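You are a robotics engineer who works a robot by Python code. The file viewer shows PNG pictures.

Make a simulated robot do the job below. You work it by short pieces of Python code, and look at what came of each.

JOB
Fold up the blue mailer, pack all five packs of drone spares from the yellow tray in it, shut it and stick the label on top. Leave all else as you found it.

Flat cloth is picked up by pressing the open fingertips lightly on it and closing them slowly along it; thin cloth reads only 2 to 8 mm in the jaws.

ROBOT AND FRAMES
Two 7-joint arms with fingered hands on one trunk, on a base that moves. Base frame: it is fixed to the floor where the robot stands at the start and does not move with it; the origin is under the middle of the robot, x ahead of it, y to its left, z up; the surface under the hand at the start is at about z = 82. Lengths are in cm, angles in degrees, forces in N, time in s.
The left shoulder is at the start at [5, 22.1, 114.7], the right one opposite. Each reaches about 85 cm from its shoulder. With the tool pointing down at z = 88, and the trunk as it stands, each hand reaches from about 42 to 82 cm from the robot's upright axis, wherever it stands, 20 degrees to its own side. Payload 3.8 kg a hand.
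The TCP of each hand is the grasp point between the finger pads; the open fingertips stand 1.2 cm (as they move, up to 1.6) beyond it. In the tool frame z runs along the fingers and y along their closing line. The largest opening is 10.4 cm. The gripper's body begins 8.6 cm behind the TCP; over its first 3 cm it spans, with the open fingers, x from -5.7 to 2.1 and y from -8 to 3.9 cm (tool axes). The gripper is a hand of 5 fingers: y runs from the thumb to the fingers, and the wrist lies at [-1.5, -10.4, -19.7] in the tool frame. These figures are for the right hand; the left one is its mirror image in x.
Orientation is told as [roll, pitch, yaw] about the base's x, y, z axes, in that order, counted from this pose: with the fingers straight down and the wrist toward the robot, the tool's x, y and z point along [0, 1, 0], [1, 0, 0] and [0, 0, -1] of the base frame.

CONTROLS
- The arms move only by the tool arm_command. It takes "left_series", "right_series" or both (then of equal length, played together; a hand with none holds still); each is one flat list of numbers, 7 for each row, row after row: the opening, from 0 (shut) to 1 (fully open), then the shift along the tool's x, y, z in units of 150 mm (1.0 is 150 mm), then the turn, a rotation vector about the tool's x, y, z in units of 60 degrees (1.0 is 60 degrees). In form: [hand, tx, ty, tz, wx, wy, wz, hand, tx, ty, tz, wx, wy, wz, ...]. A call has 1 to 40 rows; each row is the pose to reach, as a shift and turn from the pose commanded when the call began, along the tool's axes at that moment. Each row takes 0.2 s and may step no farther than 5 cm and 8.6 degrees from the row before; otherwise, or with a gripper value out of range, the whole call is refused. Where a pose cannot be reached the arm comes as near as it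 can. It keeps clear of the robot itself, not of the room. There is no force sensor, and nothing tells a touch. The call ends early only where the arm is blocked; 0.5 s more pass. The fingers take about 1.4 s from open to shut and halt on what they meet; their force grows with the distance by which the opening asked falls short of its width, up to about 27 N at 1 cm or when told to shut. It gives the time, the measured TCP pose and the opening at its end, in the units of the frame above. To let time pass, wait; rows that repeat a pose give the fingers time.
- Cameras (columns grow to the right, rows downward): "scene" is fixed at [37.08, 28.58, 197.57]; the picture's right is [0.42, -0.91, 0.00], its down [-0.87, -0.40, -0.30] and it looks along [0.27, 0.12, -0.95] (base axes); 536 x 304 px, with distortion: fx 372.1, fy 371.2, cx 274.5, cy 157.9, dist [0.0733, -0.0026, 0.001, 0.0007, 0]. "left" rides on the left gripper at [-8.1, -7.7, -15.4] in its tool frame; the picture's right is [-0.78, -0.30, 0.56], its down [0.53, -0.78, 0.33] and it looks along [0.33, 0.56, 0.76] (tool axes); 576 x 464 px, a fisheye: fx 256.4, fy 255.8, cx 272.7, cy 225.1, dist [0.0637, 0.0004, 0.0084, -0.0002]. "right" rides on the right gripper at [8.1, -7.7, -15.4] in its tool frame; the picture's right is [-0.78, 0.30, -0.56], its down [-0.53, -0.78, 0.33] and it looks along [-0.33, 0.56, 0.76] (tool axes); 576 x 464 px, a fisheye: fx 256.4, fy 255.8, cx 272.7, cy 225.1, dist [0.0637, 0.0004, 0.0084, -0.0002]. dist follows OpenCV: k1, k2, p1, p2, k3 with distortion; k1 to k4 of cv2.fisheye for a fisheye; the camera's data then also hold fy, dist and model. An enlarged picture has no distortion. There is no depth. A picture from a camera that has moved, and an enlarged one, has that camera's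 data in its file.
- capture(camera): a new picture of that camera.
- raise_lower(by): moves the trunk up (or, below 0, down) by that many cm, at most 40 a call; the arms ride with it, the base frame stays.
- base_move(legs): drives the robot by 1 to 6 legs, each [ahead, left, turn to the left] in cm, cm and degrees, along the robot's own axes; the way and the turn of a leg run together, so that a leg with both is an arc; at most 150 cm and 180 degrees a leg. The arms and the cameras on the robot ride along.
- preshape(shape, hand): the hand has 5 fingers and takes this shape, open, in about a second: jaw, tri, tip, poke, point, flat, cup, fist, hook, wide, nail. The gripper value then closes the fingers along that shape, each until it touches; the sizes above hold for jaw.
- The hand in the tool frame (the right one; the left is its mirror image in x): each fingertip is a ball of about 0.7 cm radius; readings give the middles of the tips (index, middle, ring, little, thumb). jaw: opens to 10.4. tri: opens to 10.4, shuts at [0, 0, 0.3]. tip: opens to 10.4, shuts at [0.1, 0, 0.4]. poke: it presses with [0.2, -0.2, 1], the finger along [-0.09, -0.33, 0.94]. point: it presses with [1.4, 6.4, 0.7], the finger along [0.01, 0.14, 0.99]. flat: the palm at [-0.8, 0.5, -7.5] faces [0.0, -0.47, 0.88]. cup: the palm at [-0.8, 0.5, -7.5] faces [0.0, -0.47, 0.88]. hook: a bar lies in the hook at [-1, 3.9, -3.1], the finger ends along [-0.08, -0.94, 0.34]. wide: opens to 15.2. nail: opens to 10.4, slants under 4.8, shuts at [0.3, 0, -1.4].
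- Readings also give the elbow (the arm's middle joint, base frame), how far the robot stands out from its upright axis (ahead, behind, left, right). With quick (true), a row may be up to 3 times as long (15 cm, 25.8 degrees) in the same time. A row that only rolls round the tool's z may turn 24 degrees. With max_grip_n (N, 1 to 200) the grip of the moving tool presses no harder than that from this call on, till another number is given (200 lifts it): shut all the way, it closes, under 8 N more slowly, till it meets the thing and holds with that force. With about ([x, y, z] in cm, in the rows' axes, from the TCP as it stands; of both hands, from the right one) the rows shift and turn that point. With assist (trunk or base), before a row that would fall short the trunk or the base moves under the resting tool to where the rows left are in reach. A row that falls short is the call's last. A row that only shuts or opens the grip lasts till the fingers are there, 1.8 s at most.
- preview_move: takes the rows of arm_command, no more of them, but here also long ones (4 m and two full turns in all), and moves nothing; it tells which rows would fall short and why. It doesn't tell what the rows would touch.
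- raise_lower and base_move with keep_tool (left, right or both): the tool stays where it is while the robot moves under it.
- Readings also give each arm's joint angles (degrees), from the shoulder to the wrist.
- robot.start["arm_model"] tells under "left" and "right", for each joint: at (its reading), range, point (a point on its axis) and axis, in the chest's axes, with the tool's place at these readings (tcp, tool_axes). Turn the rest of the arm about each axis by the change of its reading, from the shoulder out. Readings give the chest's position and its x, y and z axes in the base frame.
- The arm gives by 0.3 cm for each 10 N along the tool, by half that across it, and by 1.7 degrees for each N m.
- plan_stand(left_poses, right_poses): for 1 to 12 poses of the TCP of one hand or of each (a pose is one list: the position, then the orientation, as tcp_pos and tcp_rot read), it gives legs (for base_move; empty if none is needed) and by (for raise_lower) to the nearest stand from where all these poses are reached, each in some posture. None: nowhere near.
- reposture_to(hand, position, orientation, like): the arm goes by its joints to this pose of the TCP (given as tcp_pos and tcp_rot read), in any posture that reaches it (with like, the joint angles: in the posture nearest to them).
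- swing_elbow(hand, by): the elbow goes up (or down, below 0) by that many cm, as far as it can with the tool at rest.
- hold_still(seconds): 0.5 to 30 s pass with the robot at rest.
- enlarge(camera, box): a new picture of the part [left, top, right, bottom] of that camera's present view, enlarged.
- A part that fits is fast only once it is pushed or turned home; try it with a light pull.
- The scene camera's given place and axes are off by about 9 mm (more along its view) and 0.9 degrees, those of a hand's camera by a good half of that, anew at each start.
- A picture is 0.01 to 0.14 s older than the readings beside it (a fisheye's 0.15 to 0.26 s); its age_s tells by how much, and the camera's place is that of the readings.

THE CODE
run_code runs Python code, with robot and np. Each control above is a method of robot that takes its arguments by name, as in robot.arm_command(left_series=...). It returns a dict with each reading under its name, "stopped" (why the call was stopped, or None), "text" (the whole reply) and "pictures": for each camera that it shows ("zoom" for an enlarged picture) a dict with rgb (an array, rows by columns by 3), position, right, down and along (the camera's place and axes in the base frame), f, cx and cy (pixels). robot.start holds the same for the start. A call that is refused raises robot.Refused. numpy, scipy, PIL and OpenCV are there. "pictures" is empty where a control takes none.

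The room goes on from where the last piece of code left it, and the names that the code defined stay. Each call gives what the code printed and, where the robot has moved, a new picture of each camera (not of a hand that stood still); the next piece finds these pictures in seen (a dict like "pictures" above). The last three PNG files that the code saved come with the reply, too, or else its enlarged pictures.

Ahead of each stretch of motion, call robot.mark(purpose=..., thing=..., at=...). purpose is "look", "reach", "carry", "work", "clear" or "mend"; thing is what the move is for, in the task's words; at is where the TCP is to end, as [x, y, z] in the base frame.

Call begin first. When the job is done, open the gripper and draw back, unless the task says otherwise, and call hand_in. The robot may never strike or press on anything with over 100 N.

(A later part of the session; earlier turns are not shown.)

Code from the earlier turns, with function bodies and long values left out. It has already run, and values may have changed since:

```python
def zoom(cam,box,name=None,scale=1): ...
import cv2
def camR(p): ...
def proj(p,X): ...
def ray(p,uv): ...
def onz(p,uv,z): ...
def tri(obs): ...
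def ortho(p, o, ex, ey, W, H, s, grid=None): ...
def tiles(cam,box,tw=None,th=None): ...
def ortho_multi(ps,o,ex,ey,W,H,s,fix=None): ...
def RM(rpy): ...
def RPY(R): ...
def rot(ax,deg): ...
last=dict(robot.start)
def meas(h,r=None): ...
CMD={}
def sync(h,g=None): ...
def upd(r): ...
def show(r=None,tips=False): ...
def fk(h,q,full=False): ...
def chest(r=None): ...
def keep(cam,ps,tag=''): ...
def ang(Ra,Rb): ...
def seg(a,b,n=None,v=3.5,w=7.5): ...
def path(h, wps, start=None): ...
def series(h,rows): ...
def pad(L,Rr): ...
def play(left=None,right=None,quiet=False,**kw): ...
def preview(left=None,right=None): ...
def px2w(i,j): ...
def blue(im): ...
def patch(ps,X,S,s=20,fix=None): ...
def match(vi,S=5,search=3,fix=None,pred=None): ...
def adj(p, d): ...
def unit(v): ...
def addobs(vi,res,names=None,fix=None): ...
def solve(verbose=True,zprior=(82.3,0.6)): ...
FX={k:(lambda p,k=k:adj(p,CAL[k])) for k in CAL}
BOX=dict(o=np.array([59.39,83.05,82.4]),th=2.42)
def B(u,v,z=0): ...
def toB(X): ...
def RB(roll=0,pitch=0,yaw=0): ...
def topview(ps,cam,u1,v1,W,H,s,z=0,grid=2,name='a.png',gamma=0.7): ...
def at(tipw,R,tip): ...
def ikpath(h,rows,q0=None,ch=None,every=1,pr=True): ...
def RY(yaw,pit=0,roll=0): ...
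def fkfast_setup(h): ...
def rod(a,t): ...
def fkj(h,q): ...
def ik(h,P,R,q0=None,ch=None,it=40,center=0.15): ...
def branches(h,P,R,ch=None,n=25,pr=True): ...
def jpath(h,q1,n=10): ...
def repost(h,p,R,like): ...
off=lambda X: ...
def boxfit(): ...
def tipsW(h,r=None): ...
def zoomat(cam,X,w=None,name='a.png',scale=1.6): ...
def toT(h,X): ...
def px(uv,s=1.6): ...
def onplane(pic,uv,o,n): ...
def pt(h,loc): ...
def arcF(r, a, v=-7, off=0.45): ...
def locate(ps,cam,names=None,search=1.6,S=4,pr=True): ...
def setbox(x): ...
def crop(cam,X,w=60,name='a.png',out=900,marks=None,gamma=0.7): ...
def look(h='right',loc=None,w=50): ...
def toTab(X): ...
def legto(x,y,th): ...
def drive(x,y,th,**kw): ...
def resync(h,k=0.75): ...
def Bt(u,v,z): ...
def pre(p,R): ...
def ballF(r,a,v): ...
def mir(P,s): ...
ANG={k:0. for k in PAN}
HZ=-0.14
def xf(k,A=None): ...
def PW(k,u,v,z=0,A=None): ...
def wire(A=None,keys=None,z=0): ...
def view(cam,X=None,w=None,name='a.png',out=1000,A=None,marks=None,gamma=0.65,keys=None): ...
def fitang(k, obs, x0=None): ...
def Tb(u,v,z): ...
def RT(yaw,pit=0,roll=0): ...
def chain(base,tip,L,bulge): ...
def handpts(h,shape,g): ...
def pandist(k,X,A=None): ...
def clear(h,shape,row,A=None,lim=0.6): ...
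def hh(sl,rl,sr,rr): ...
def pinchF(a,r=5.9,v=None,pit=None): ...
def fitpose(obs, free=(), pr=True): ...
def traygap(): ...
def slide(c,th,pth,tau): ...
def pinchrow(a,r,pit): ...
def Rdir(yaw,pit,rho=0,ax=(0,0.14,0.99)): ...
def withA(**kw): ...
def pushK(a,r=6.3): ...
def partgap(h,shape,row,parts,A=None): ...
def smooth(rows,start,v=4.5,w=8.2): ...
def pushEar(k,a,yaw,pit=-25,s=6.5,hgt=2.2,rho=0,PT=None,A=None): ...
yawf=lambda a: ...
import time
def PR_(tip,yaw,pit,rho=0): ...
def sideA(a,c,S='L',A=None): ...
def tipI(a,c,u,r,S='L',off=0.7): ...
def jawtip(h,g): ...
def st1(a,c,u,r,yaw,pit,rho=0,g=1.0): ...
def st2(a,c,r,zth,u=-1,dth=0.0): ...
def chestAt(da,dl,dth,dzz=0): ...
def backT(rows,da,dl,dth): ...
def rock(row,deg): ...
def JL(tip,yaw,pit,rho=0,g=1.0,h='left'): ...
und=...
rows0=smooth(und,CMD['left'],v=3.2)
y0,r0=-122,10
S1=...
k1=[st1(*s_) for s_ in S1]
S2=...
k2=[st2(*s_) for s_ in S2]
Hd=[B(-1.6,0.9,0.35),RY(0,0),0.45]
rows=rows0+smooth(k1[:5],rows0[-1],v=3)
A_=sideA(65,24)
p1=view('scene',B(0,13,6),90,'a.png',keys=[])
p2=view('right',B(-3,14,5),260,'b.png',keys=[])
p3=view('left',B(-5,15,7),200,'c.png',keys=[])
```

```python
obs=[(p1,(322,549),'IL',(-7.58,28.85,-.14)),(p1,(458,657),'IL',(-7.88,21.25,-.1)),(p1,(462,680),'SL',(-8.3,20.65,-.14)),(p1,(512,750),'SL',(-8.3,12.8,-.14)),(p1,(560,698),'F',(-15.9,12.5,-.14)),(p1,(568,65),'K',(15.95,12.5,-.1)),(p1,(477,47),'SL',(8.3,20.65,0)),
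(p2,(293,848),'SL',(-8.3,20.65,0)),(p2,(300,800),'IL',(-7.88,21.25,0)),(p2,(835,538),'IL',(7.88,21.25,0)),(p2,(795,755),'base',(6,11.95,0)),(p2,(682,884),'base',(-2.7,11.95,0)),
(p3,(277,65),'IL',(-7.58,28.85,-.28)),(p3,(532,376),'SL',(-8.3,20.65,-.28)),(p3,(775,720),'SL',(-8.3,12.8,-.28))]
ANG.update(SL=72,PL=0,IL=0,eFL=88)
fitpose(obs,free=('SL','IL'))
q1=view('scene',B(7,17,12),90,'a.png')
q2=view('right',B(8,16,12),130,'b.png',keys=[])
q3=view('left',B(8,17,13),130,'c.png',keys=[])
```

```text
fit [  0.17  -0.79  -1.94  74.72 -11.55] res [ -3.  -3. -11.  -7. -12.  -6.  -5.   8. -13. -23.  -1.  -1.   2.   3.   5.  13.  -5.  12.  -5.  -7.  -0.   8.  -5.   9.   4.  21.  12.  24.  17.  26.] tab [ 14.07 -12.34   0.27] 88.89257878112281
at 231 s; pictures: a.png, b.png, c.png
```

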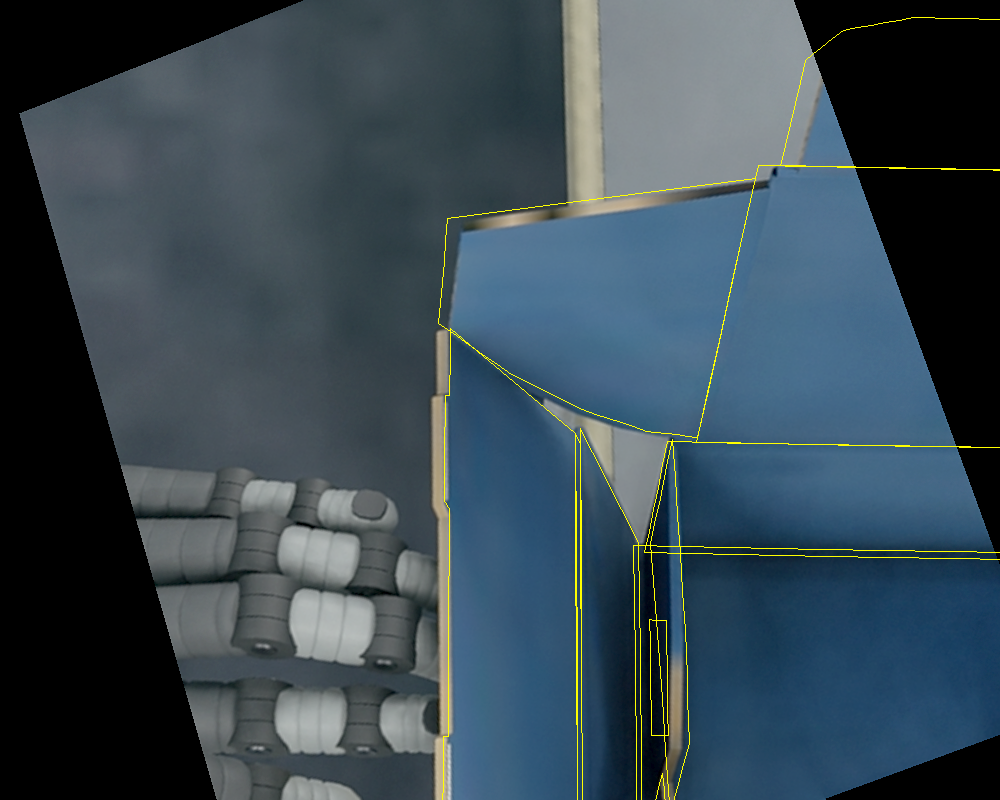

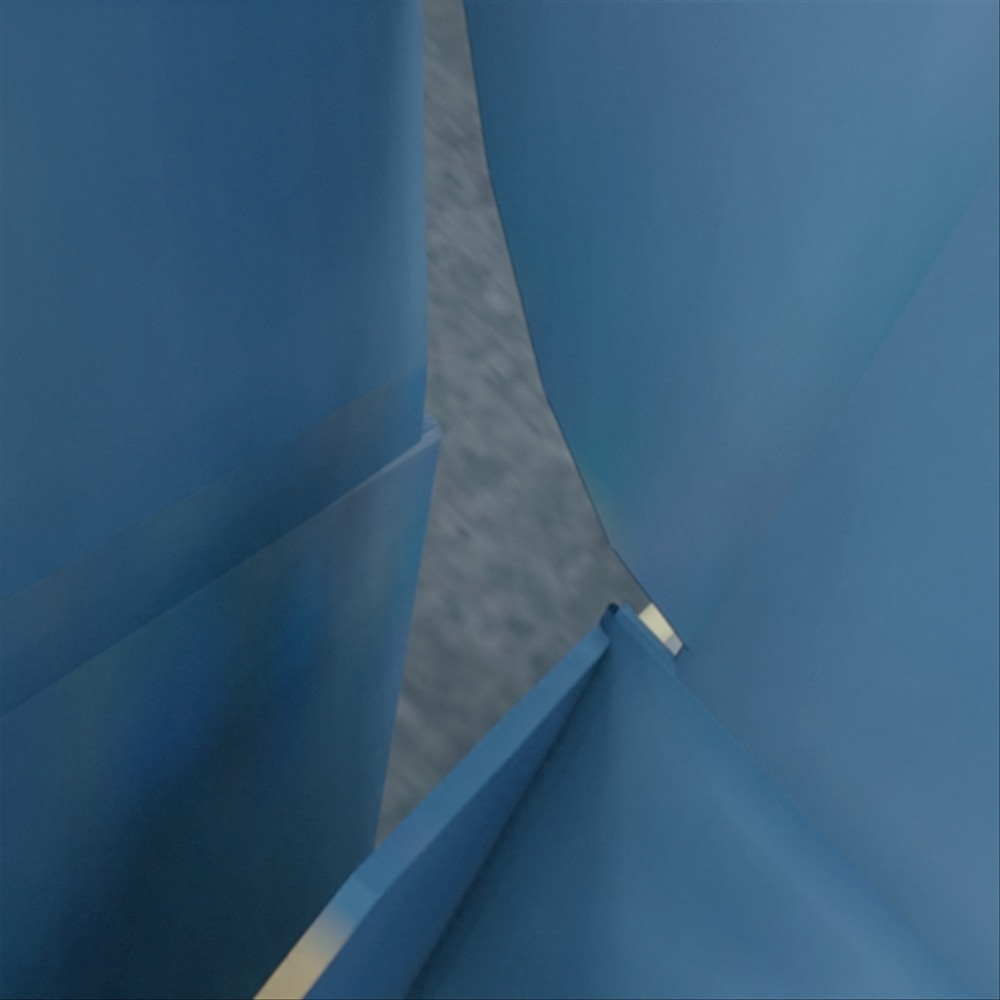

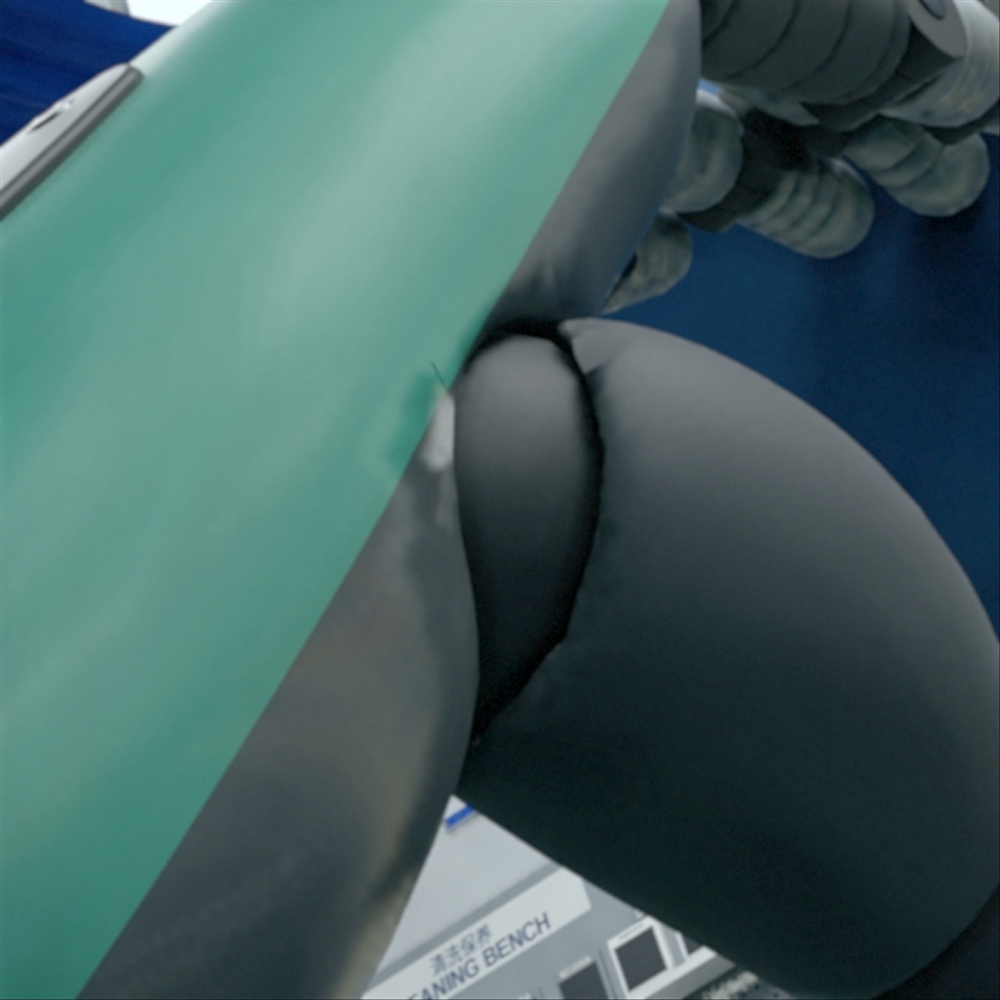

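```python
c=CMD['left']; vv=rot('z',BOX['th'])[:,1]; uu=rot('z',BOX['th'])[:,0]
bk=[c[0]+3.0*vv-[0,0,1.3],c[1],1.0]
print(np.round(toB(tipsW('right')),2))
sh=2.35; Hs=[CMD['right'][0]+sh*uu+[0,0,0.25],CMD['right'][1],0.45+sh*2/10.3]; Hd0=list(CMD['right'])
print(clear('right','jaw',[Hs[0]+[0,0,0.6],Hs[1],Hs[2]],withA(K=88),0.8))
rows=seg(c,bk,n=2); rr=[Hd0]*2+seg(Hd0,Hs,n=4)+[Hs]
robot.mark(purpose='mend',thing='near side wall of the blue mailer',at=[float(x) for x in bk[0]])
r=play(rows,rr)
A_=withA(K=88,SL=57,PL=5,IL=5)
p1=view('scene',B(0,3,3),170,'a.png',A=A_)
p2=view('right',None,None,'b.png',A=A_)
p3=view('left',None,None,'c.png',A=A_)
print(np.round(toB(tipsW('right')),2));print(np.round(toB(tipsW('left')),2))
```

```text
[[ 1.3   1.95  1.03]
 [ 1.39  0.37  1.12]
 [ 1.46 -1.32  1.5 ]
 [ 1.7  -2.7   2.74]
 [-4.8   0.88  1.15]]
base:idxT 0.2 base:midT 0.1 base:ringT 0.5 base:thT 0.3 K:mid2 0.6 K:mid3 0.6 table:idxT 0.5 table:midT 0.4 table:ringT 0.8 table:thT 0.6
t 234.1 stopped None
left [30.49 66.75 88.14] [ 19.1 -77.2 -17.1] w 9.71 jaw err [-0.05  0.01 -0.  ] 0.3 q [31, 46, -87, 117, -96, -76, 112]
right [51.09 71.04 83.58] [ -0.2   0.  100.4] w 9.04 jaw err [0.08 0.07 0.63] 0.2 q [79, 4, -68, 37, 95, -67, -63]
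[[ 5.69  2.36  0.74]
 [ 5.61  0.65  0.85]
 [ 6.22 -1.12  1.31]
 [ 6.13 -2.55  3.02]
 [-4.    1.25  0.86]]
[[-1.8  21.12 11.46]
 [-0.14 20.97 11.57]
 [ 1.45 21.01 11.82]
 [ 3.25 22.63 11.96]
 [-0.17 23.61  0.03]]
at 237 s; pictures: scene, right, left, a.png, b.png, c.png
```

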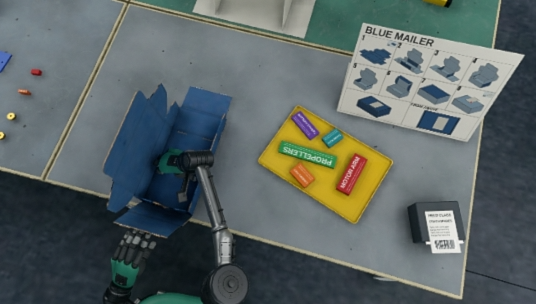

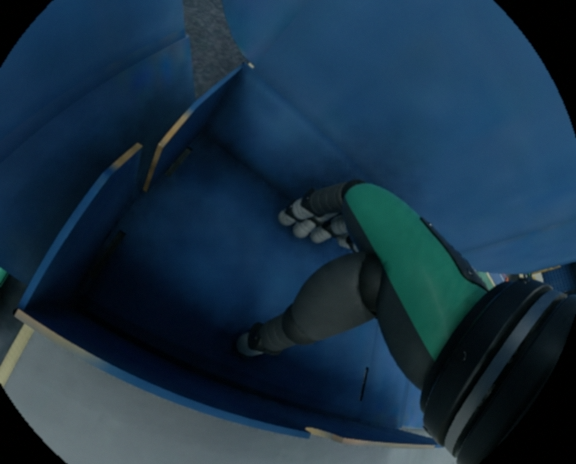

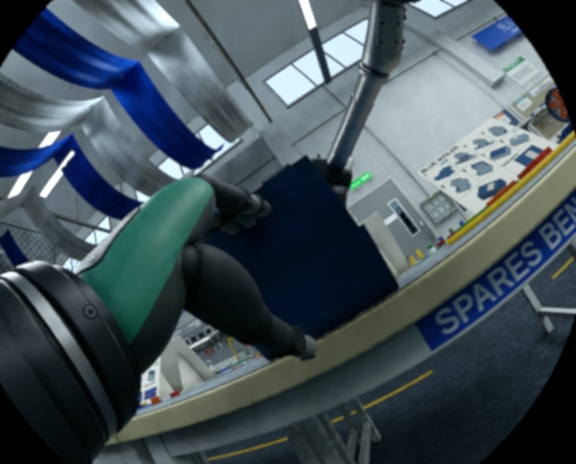

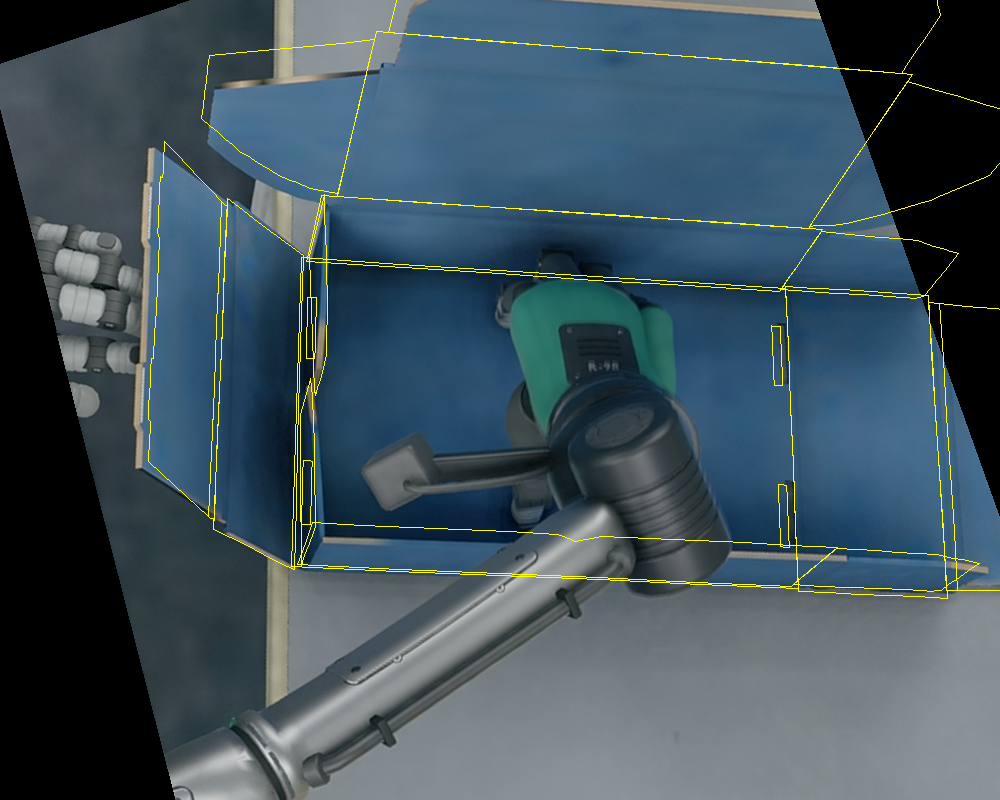

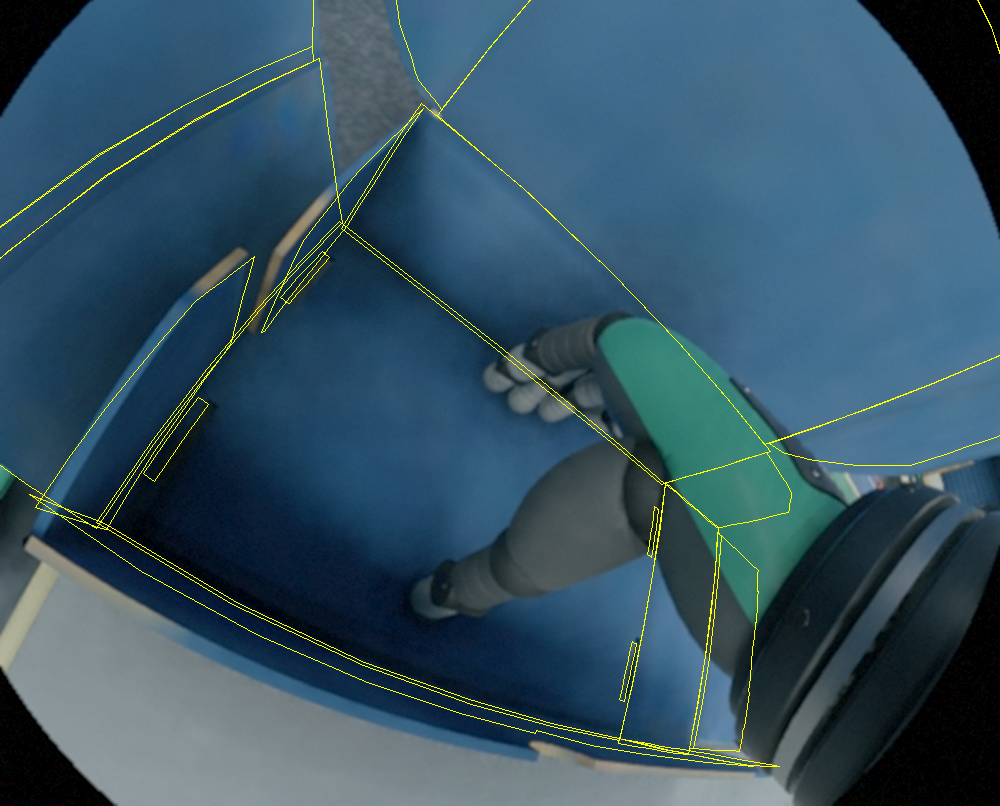

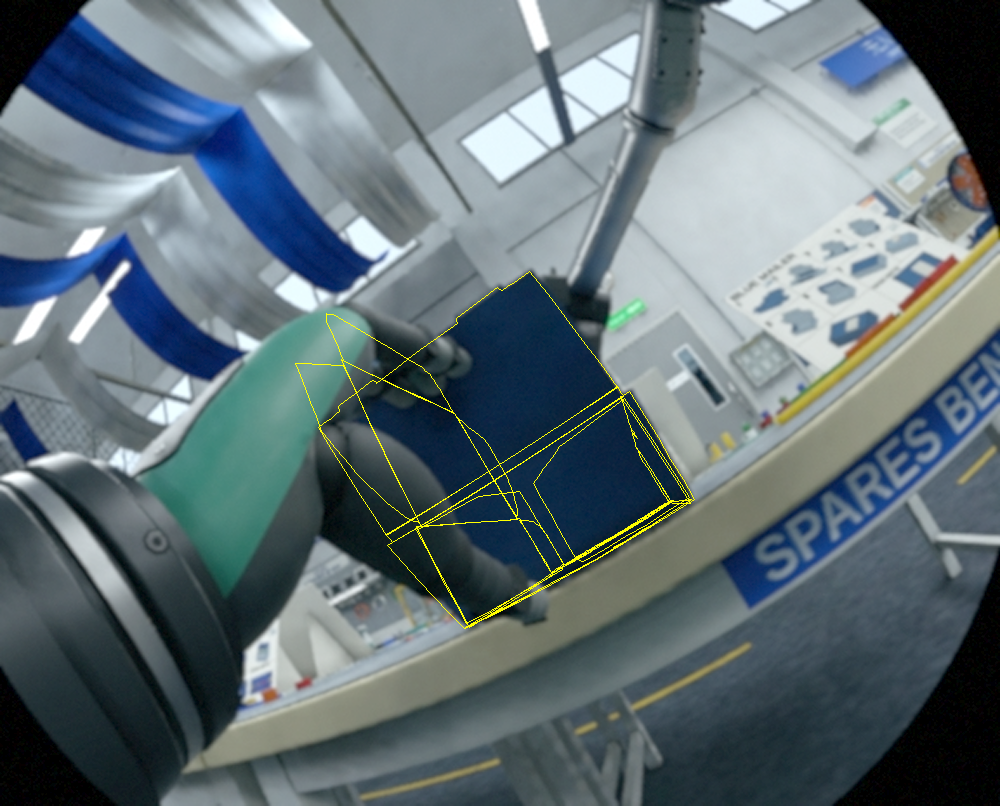

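```python
p1=view('scene',B(0,3,3),170,'a.png',keys=[])
p2=view('right',None,None,'b.png',keys=[],gamma=0.5)
```

```text
at 241 s; pictures: a.png, b.png
```

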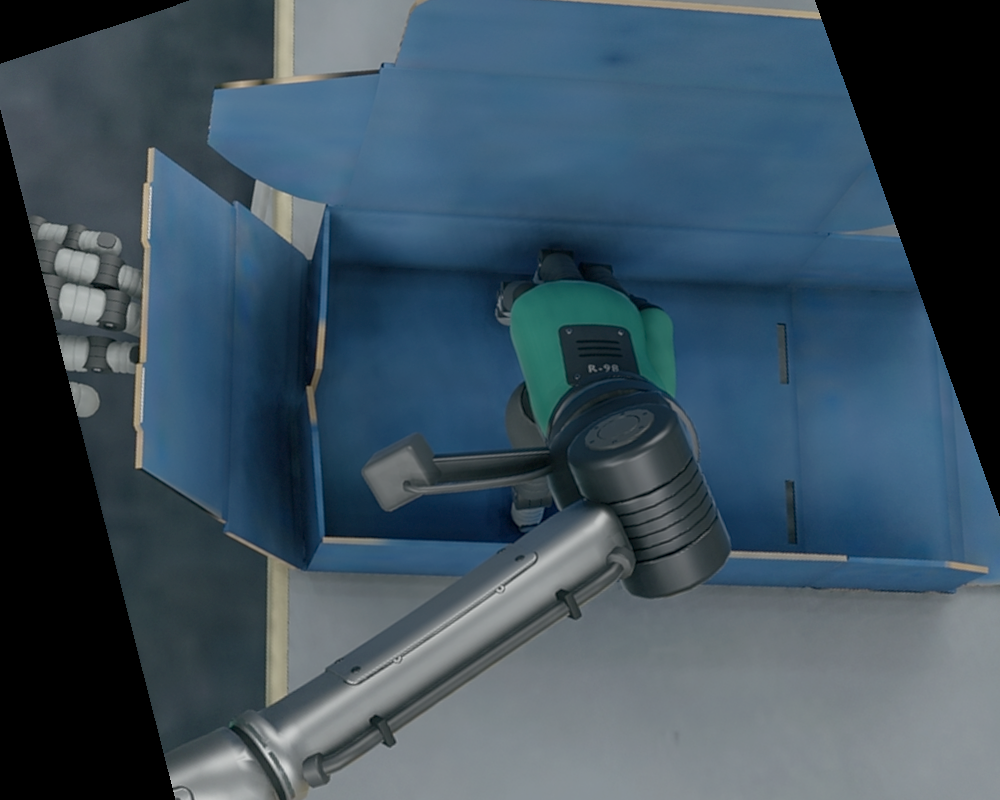

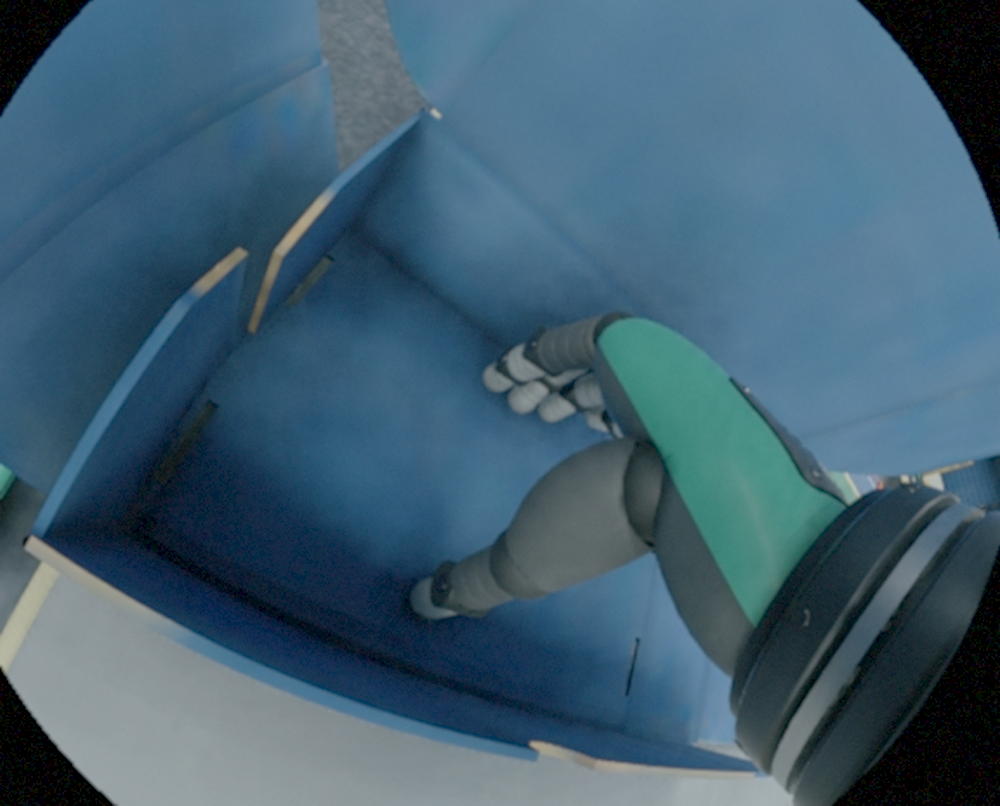

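```python
obs=[(p1,(782,324),'base',(6,-12.17,0)),(p1,(785,384),'base',(2.7,-12.17,0)),(p1,(789,481),'base',(-2.7,-12.17,0)),(p1,(793,544),'base',(-6,-12.17,0)),(p1,(383,66),'lid',(31.95,11.75,0)),(p1,(328,207),'K',(15.95,12.5,-.1)),(p1,(324,540),'F',(-15.9,12.5,-.14)),(p1,(847,558),'F',(-15.9,-12.5,-.14)),
(p1,(225,532),'SL',(-8.3,20.65,-.14)),(p1,(139,467),'IL',(-7.58,28.85,-.14)),(p1,(152,149),'IL',(7.58,28.85,-.14)),(p1,(236,202),'SL',(8.3,20.65,0)),(p1,(215,88),'DL',(28.85,18.6,0)),(p1,(209,141),'DL',(23,18.6,0)),
(p2,(333,259),'base',(6,11.95,0)),(p2,(217,407),'base',(-2.7,11.95,0)),(p2,(424,112),'K',(15.95,12.5,-.1)),(p2,(30,543),'F',(-15.9,12.5,-.14)),(p2,(324,61),'SL',(8.3,20.65,0))]
ANG.update(SL=58,PL=3,IL=3)
fitpose(obs,free=('SL','IL','K','F','DL','lid'))
print(HZ, np.round(toB(PW('DL',23,18.6,0)),2), np.round(toB(tipsW('right')),2))
print(clear('right','jaw',list(meas('right'))+[0.87],None,1.0))
p1=view('scene',B(0,3,3),170,'a.png')
```

```text
fit [ 0.06 -0.37  0.56 57.78 -0.46 92.08 85.81  0.27 -0.52] res [-1. -1. -1. -1.  0.  1. -0. -0.  0.  0. -1. -1. -2. -2. -0. -1. -2. -0. -0.  0. -0. -2. -1. -2. -0. -1. -1.  1.  2.  3.  0.  4. -2.  0. -1.  1.  2.  3.] tab [ 14.43 -12.28   0.27] 89.45117839661286
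-0.14 [ 7.5 18.6 14.7] [[ 5.66  2.67  0.74]
 [ 5.56  0.96  0.85]
 [ 6.15 -0.81  1.31]
 [ 6.05 -2.24  3.02]
 [-4.05  1.66  0.86]]
base:idxT 0.2 base:mid3 1.0 base:midT 0.1 base:ringT 0.5 base:thT 0.3 K:idx1 0.9 K:idx2 0.8 K:idx3 0.8 K:mid1 0.6 K:mid2 0.5 K:mid3 0.5 K:ring1 1.0 K:ring2 0.8 K:ring3 0.8 table:idxT 0.5 table:midT 0.4 table:ringT 0.8 table:thT 0.6
at 244 s; pictures: a.png
```

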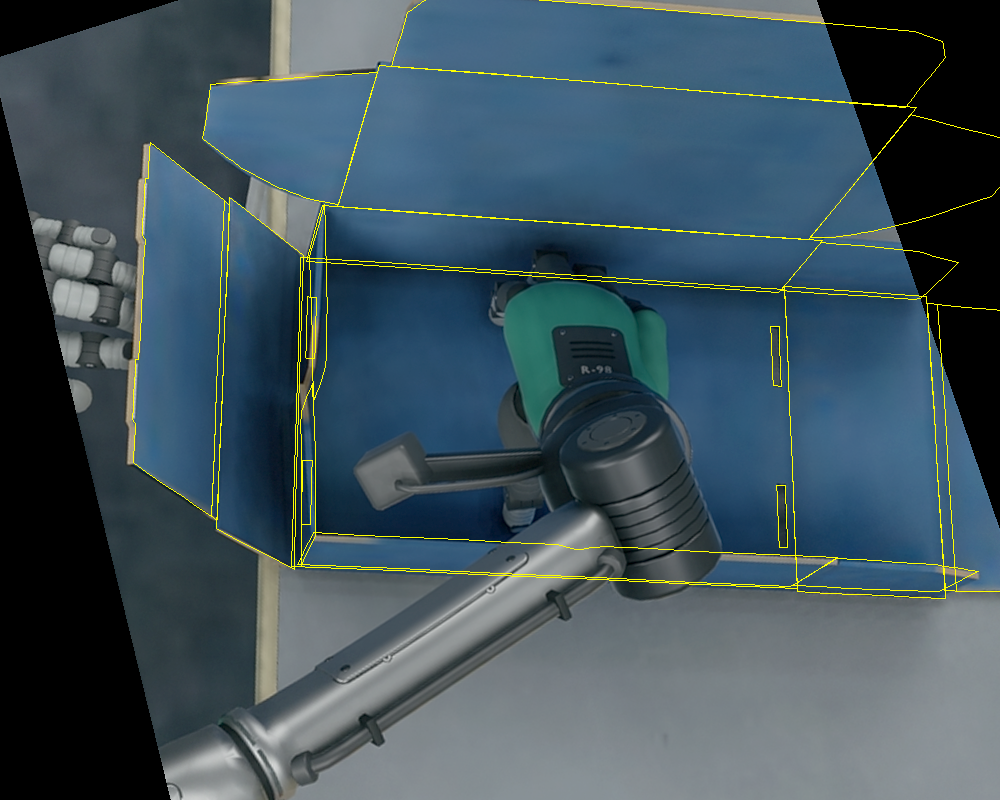

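```python
uu=rot('z',BOX['th'])[:,0]; vv=rot('z',BOX['th'])[:,1]
Hs2=[CMD['right'][0]+0.55*uu,CMD['right'][1],1.0]
robot.mark(purpose='mend',thing='back wall of the blue mailer',at=[float(x) for x in Hs2[0]])
r=play(right=seg(CMD['right'],Hs2,n=1)+[Hs2])
p1=view('scene',B(0,3,3),170,'a.png',A=withA(K=88.5))
print(np.round(toB(tipsW('right')),2))
```

```text
t 245.0 stopped None
left [30.46 66.8  88.25] [ 19.4 -77.2 -17.2] w 9.71 jaw err [-0.08  0.06  0.11] 0.4 q [31, 46, -87, 117, -96, -76, 112]
right [51.13 71.32 83.5 ] [ -0.3  -0.8 100.3] w 9.52 jaw err [ 0.21 -0.19  0.55] 0.9 q [79, 3, -67, 36, 95, -67, -64]
[[ 6.58  2.58  0.94]
 [ 6.44  0.8   0.83]
 [ 6.76 -0.86  1.22]
 [ 6.29 -2.36  3.06]
 [-5.23  1.71  0.81]]
at 246 s; pictures: scene, right, a.png
```

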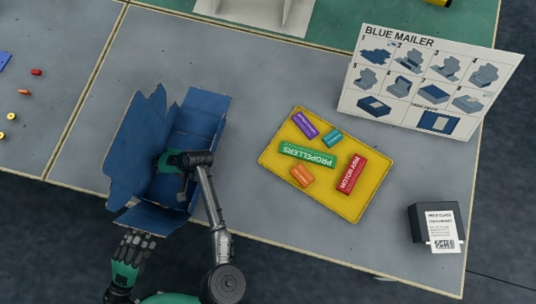

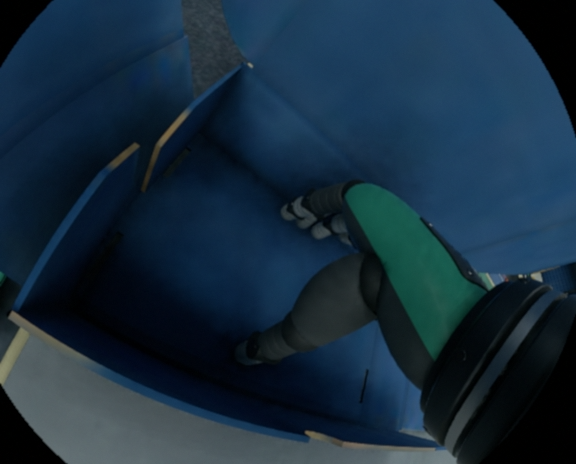

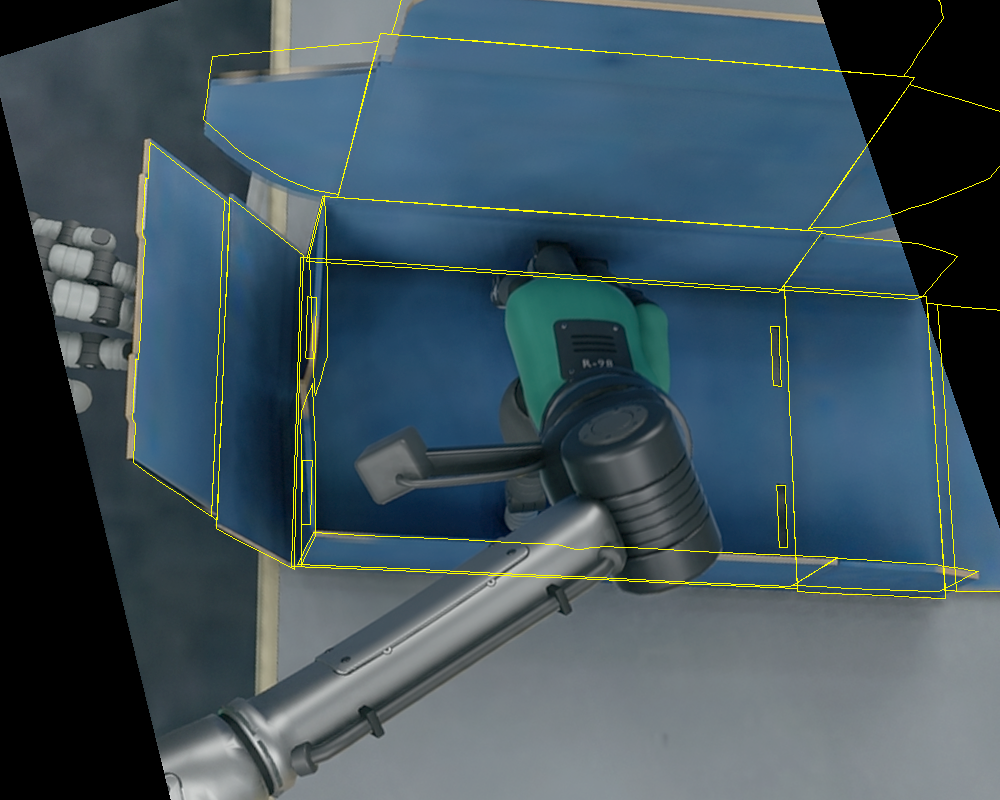

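```python
p1=view('scene',B(7,6,8),90,'a.png',keys=[],gamma=0.5)
p2=view('scene',B(7,14,14),90,'b.png',keys=['K','lid','DL','SL','IL','base'])
p3=view('right',B(7.5,2,4),130,'c.png',keys=[],gamma=0.5)
print(last['right_fingertips'])
```

```text
[[0.63, 5.79, 0.29], [-1.14, 5.61, 0.41], [-2.81, 5.9, 0.03], [-4.31, 5.42, -1.81], [0.03, -6.04, 0.26]]
at 251 s; pictures: a.png, b.png, c.png
```

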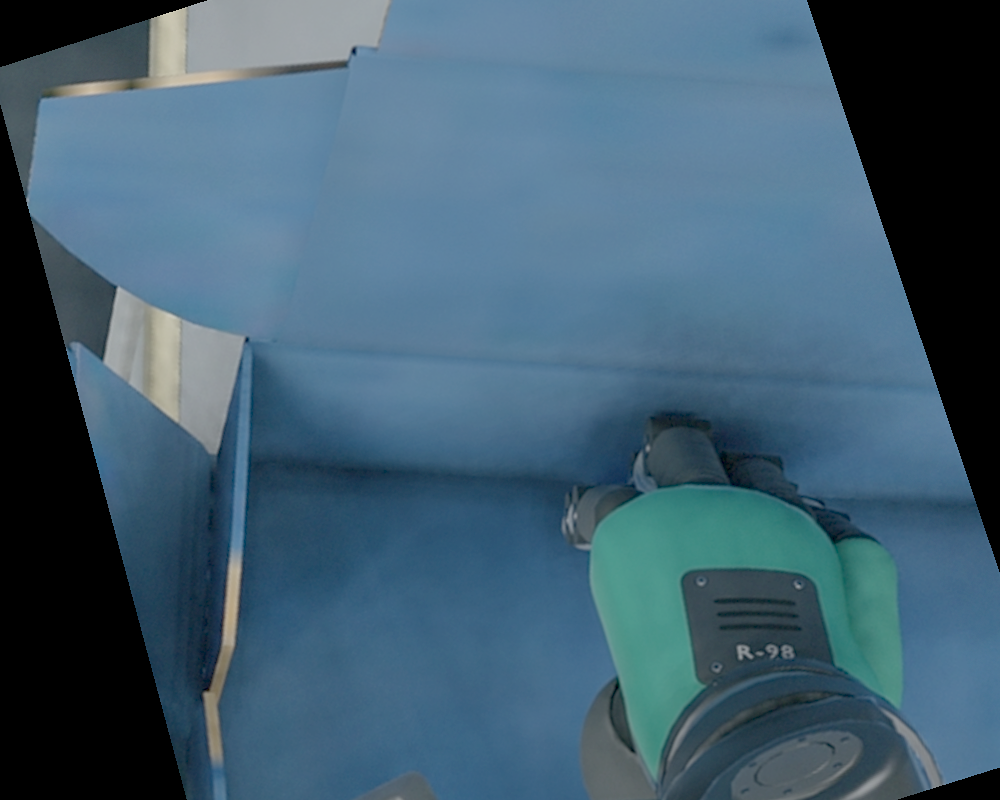

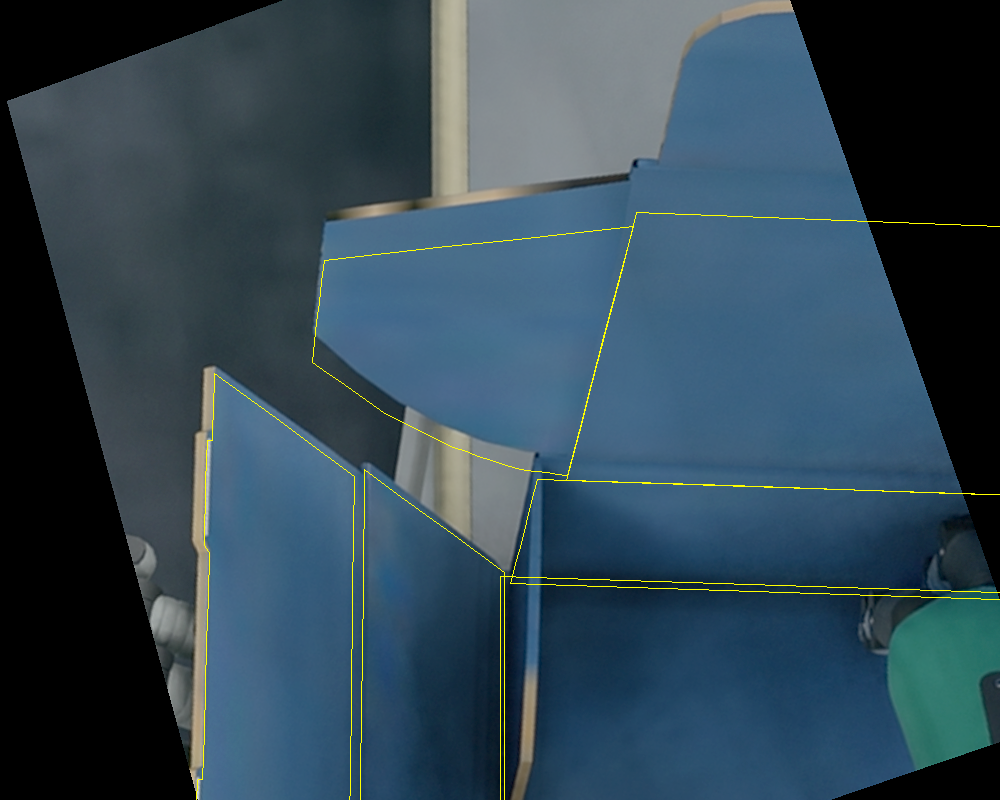

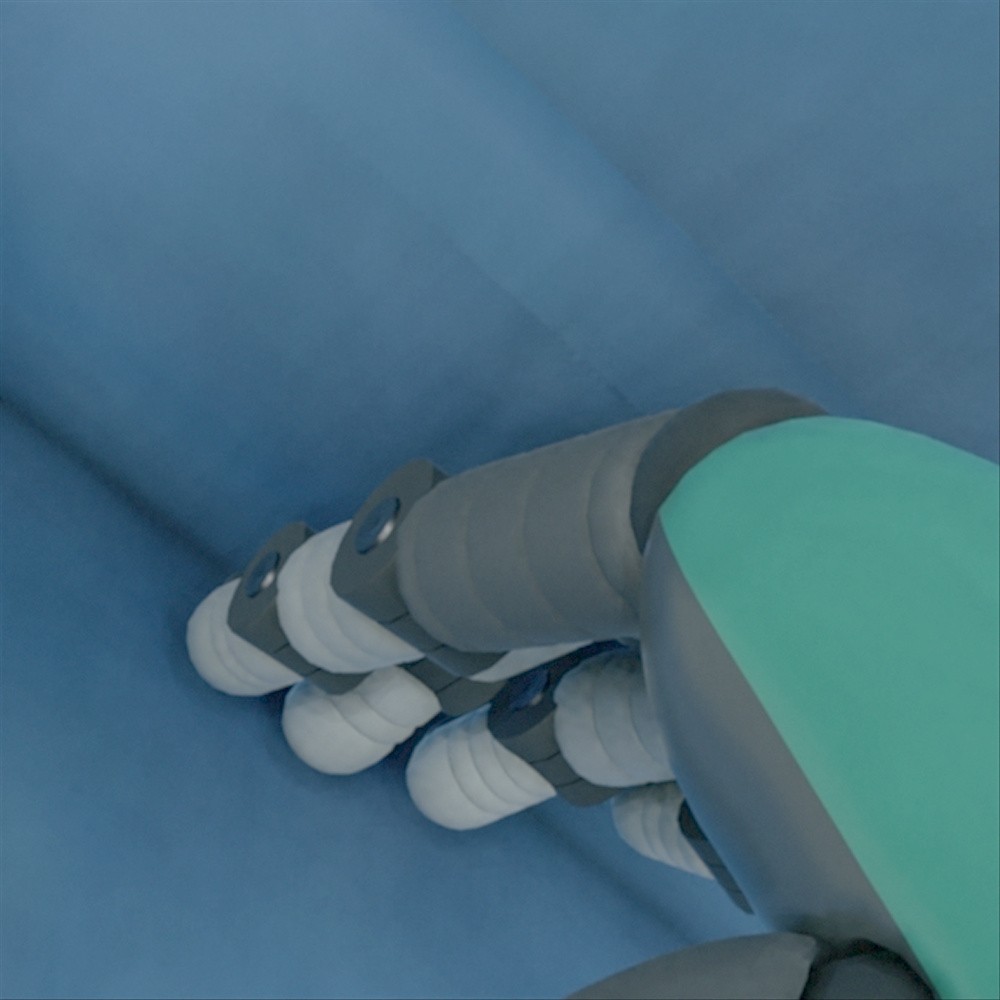

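```python
def edgeU(q,X0,d,L=2.0):
    ts=np.linspace(-L,L,161); uv=proj(q,np.array([X0+t*d for t in ts])); im=q['rgb'].astype(float); b=im[...,2]-im[...,0]
    val=cv2.remap(b.astype(np.float32),uv[:,0].astype(np.float32)[None],uv[:,1].astype(np.float32)[None],cv2.INTER_LINEAR)[0]
    g=np.convolve(np.gradient(val),np.ones(5)/5,'same'); return ts[np.argmax(g)]
X0=PW('DL',21.5,17.65,0)
out=[]
for i in range(10):
    q=FX['scene'](zoomat('scene',X0,90,None)); out.append(round(float(edgeU(q,X0,uu)),2)); time.sleep(0.1)
print(np.round(toB(X0),2),out)
```

```text
[ 7.55 17.65 13.2 ] [0.43, 0.45, 0.45, 0.45, 0.45, 0.45, 0.43, 0.43, 0.43, 0.4]
at 256 s; pictures: 827_zoom.png, 829_zoom.png, 831_zoom.png
```

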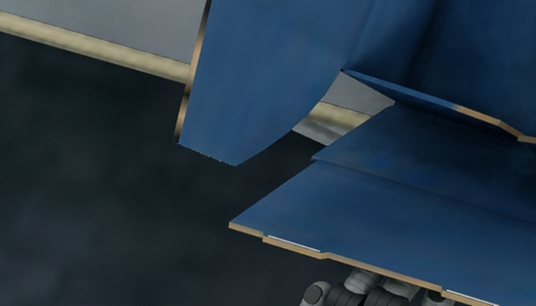

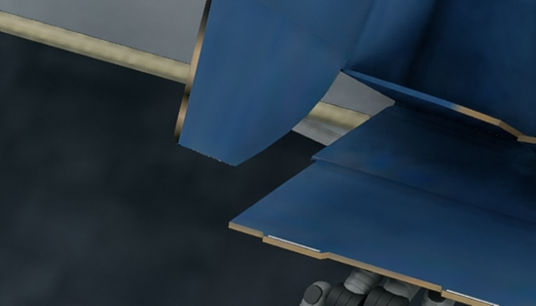

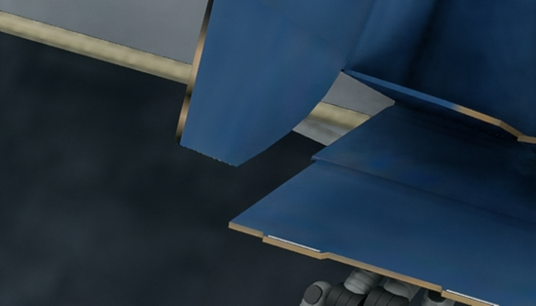

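```python
ANG['K']=90.3; AE=withA(eFL=89,eKL=90,F=88)
k1=[st1(*s_) for s_ in [(61,7,-0.4,5.2,-96,-77.5,3.5),(68,9,-0.5,5.2,-94,-77.5,2),(76,12,-0.6,5.2,-92,-77,1)]]
print(np.round(pt('left',jawtip('left',1)),1),[np.round(toB(r_[0]+r_[1]@jawtip('left',1)),1) for r_ in k1])
robot.mark(purpose='work',thing='near side wall of the blue mailer',at=[float(x) for x in k2[-1][0]])
r=play(smooth(k1,CMD['left'],v=2.0))
A_=sideA(76,12)
p1=view('scene',B(0,3,3),170,'a.png',A=A_)
p2=view('right',None,None,'b.png',A=A_)
```

```text
[-0.8 21.4 11.5] [array([-0.4, 19.6, 11.8]), array([-0.5, 17.9, 12.6]), array([-0.6, 15.8, 13.2])]
t 257.3 stopped None
left [35.97 67.6  89.97] [  5.3 -76.9   1.7] w 9.77 jaw err [0.08 0.21 0.  ] 0.2 q [35, 40, -82, 114, -86, -75, 108]
right [50.99 71.48 83.33] [ -0.2  -0.9 100.3] w 9.59 jaw err [ 0.07 -0.03  0.38] 0.9 q [79, 3, -67, 36, 95, -67, -64]
at 260 s; pictures: scene, left, a.png, b.png
```

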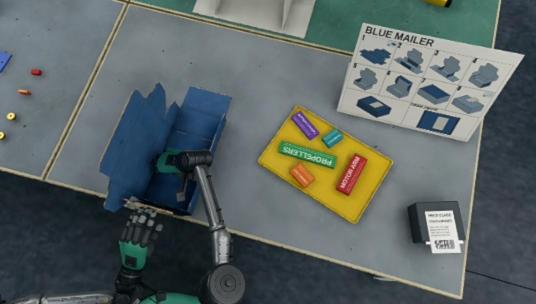

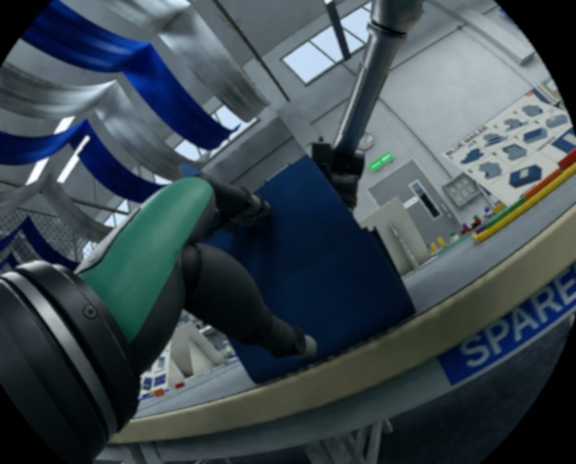

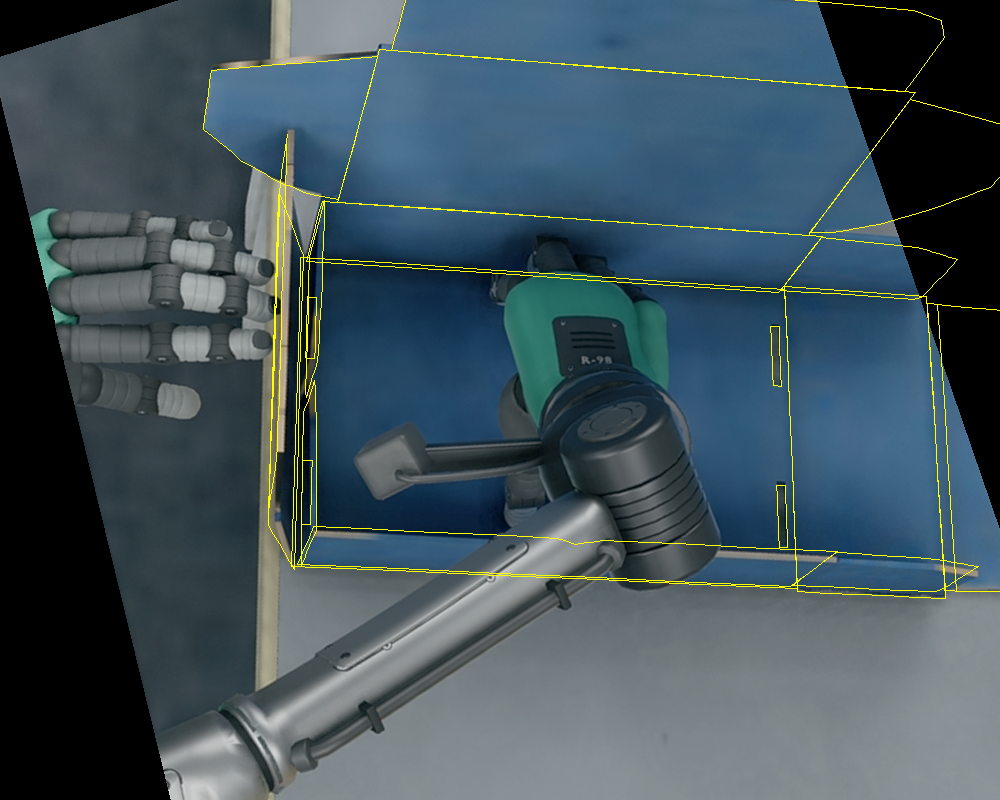

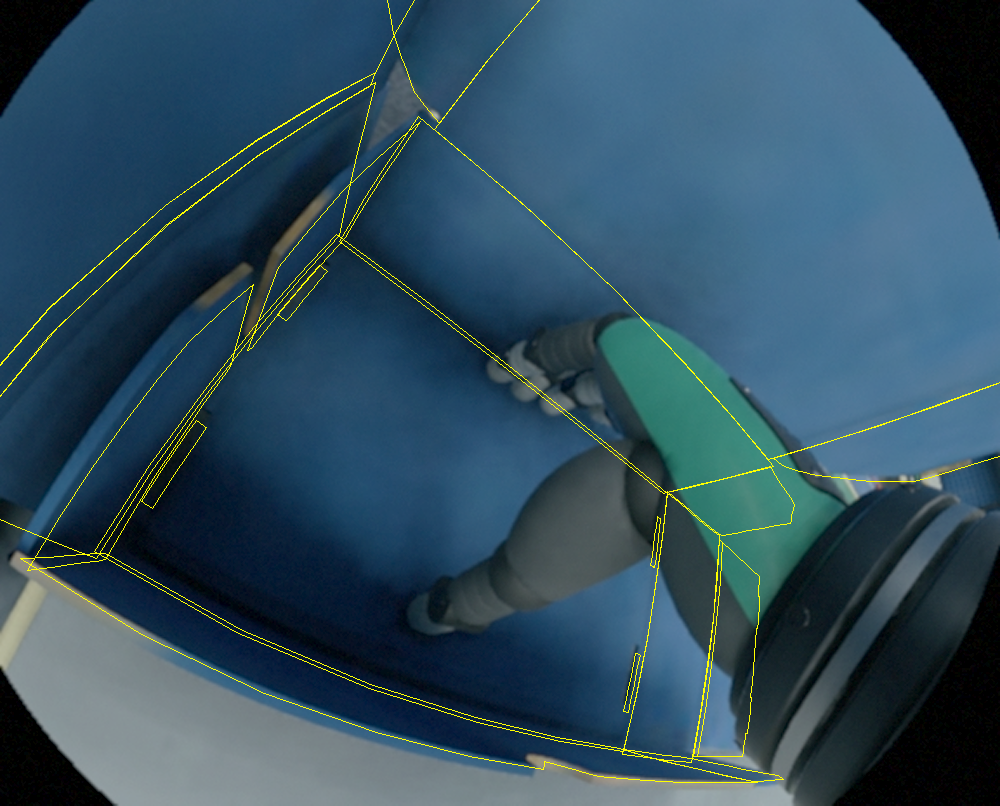

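```python
Hd=[B(-1.6,0.8,0.45),RY(0,0),0.45]
rr=seg(CMD['right'],Hd,n=5)
ka=[st1(83,15,-0.7,5.2,-91,-77,0)]
S2=((89,24,5.2,2.6,-1,0.5),(90,38,5.2,3.0,-1,0.3),(90,54,5.2,3.5,-1,0.15),(90,72,5.2,4,-1,0.1),(90,90,5.2,4,-1,0.05))
kb=[st2(*s_) for s_ in S2]
for r_ in kb: r_[2]=min(r_[2],1.0)
print([round(r_[2],2) for r_ in kb],[np.round(RPY(r_[1])[1]) for r_ in kb])
rows=[CMD['left']]*2+seg(CMD['left'],ka[0],n=3)+smooth(kb,ka[0],v=2.5)
print([round(r_[2],2) for r_ in rows])
r=preview(rows,rr)
```

```text
[np.float64(0.95), np.float64(0.9), np.float64(0.82), np.float64(0.73), np.float64(0.66)] [np.float64(-77.0), np.float64(-69.0), np.float64(-60.0), np.float64(-48.0), np.float64(-38.0)]
[1.0, 1.0, 1.0, 1.0, 1.0, np.float64(0.95), np.float64(0.9), np.float64(0.86), np.float64(0.82), np.float64(0.78), np.float64(0.73), np.float64(0.7), np.float64(0.66)]
every row is in reach
left fingertips at the last pose, as now bent (base frame): [[47.6, 68.4, 92.5], [47.4, 70.1, 92.4], [47.0, 71.6, 92.8], [45.3, 73.0, 93.9], [38.2, 67.4, 85.4]]
right fingertips at the last pose, as now bent (base frame): [[51.1, 74.7, 82.5], [52.7, 75.0, 82.4], [54.4, 75.3, 82.8], [55.9, 75.3, 84.7], [53.5, 63.1, 82.7]]
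at 262 s; pictures: scene
```

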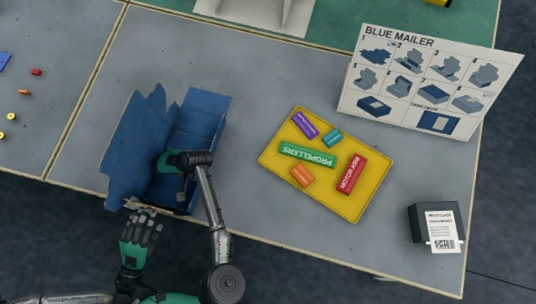

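```python
r=play(rows[:9],rr)
A_=sideA(90,54)
p1=view('scene',B(0,3,3),170,'a.png',A=A_)
p2=view('right',None,None,'b.png',A=A_)
p3=view('left',None,None,'c.png',A=A_)
print(np.round(toB(tipsW('right')),2));print(np.round(toB(tipsW('left')),2))
```

```text
t 266.3 stopped None
left [41.53 67.82 90.43] [ -0.1 -60.    9. ] w 5.94 jaw err [-0.22 -0.19  0.2 ] 0.1 q [39, 37, -73, 117, -58, -67, 93]
right [52.48 69.05 83.56] [-0.4 -0.5 99.1] w 4.12 jaw err [-0.03 -0.06  0.76] 0.6 q [79, 5, -66, 36, 95, -68, -65]
[[ 1.45  1.41  0.85]
 [ 1.3  -0.24  0.83]
 [ 1.42 -1.97  1.3 ]
 [ 1.6  -3.47  2.44]
 [-4.27  0.87  0.91]]
[[-1.62  9.21 11.23]
 [-0.08  9.3  11.62]
 [ 1.54  9.34 12.49]
 [ 3.04 10.63 13.06]
 [-1.17 12.84  5.6 ]]
at 266 s; pictures: scene, right, left, a.png, b.png, c.png
```

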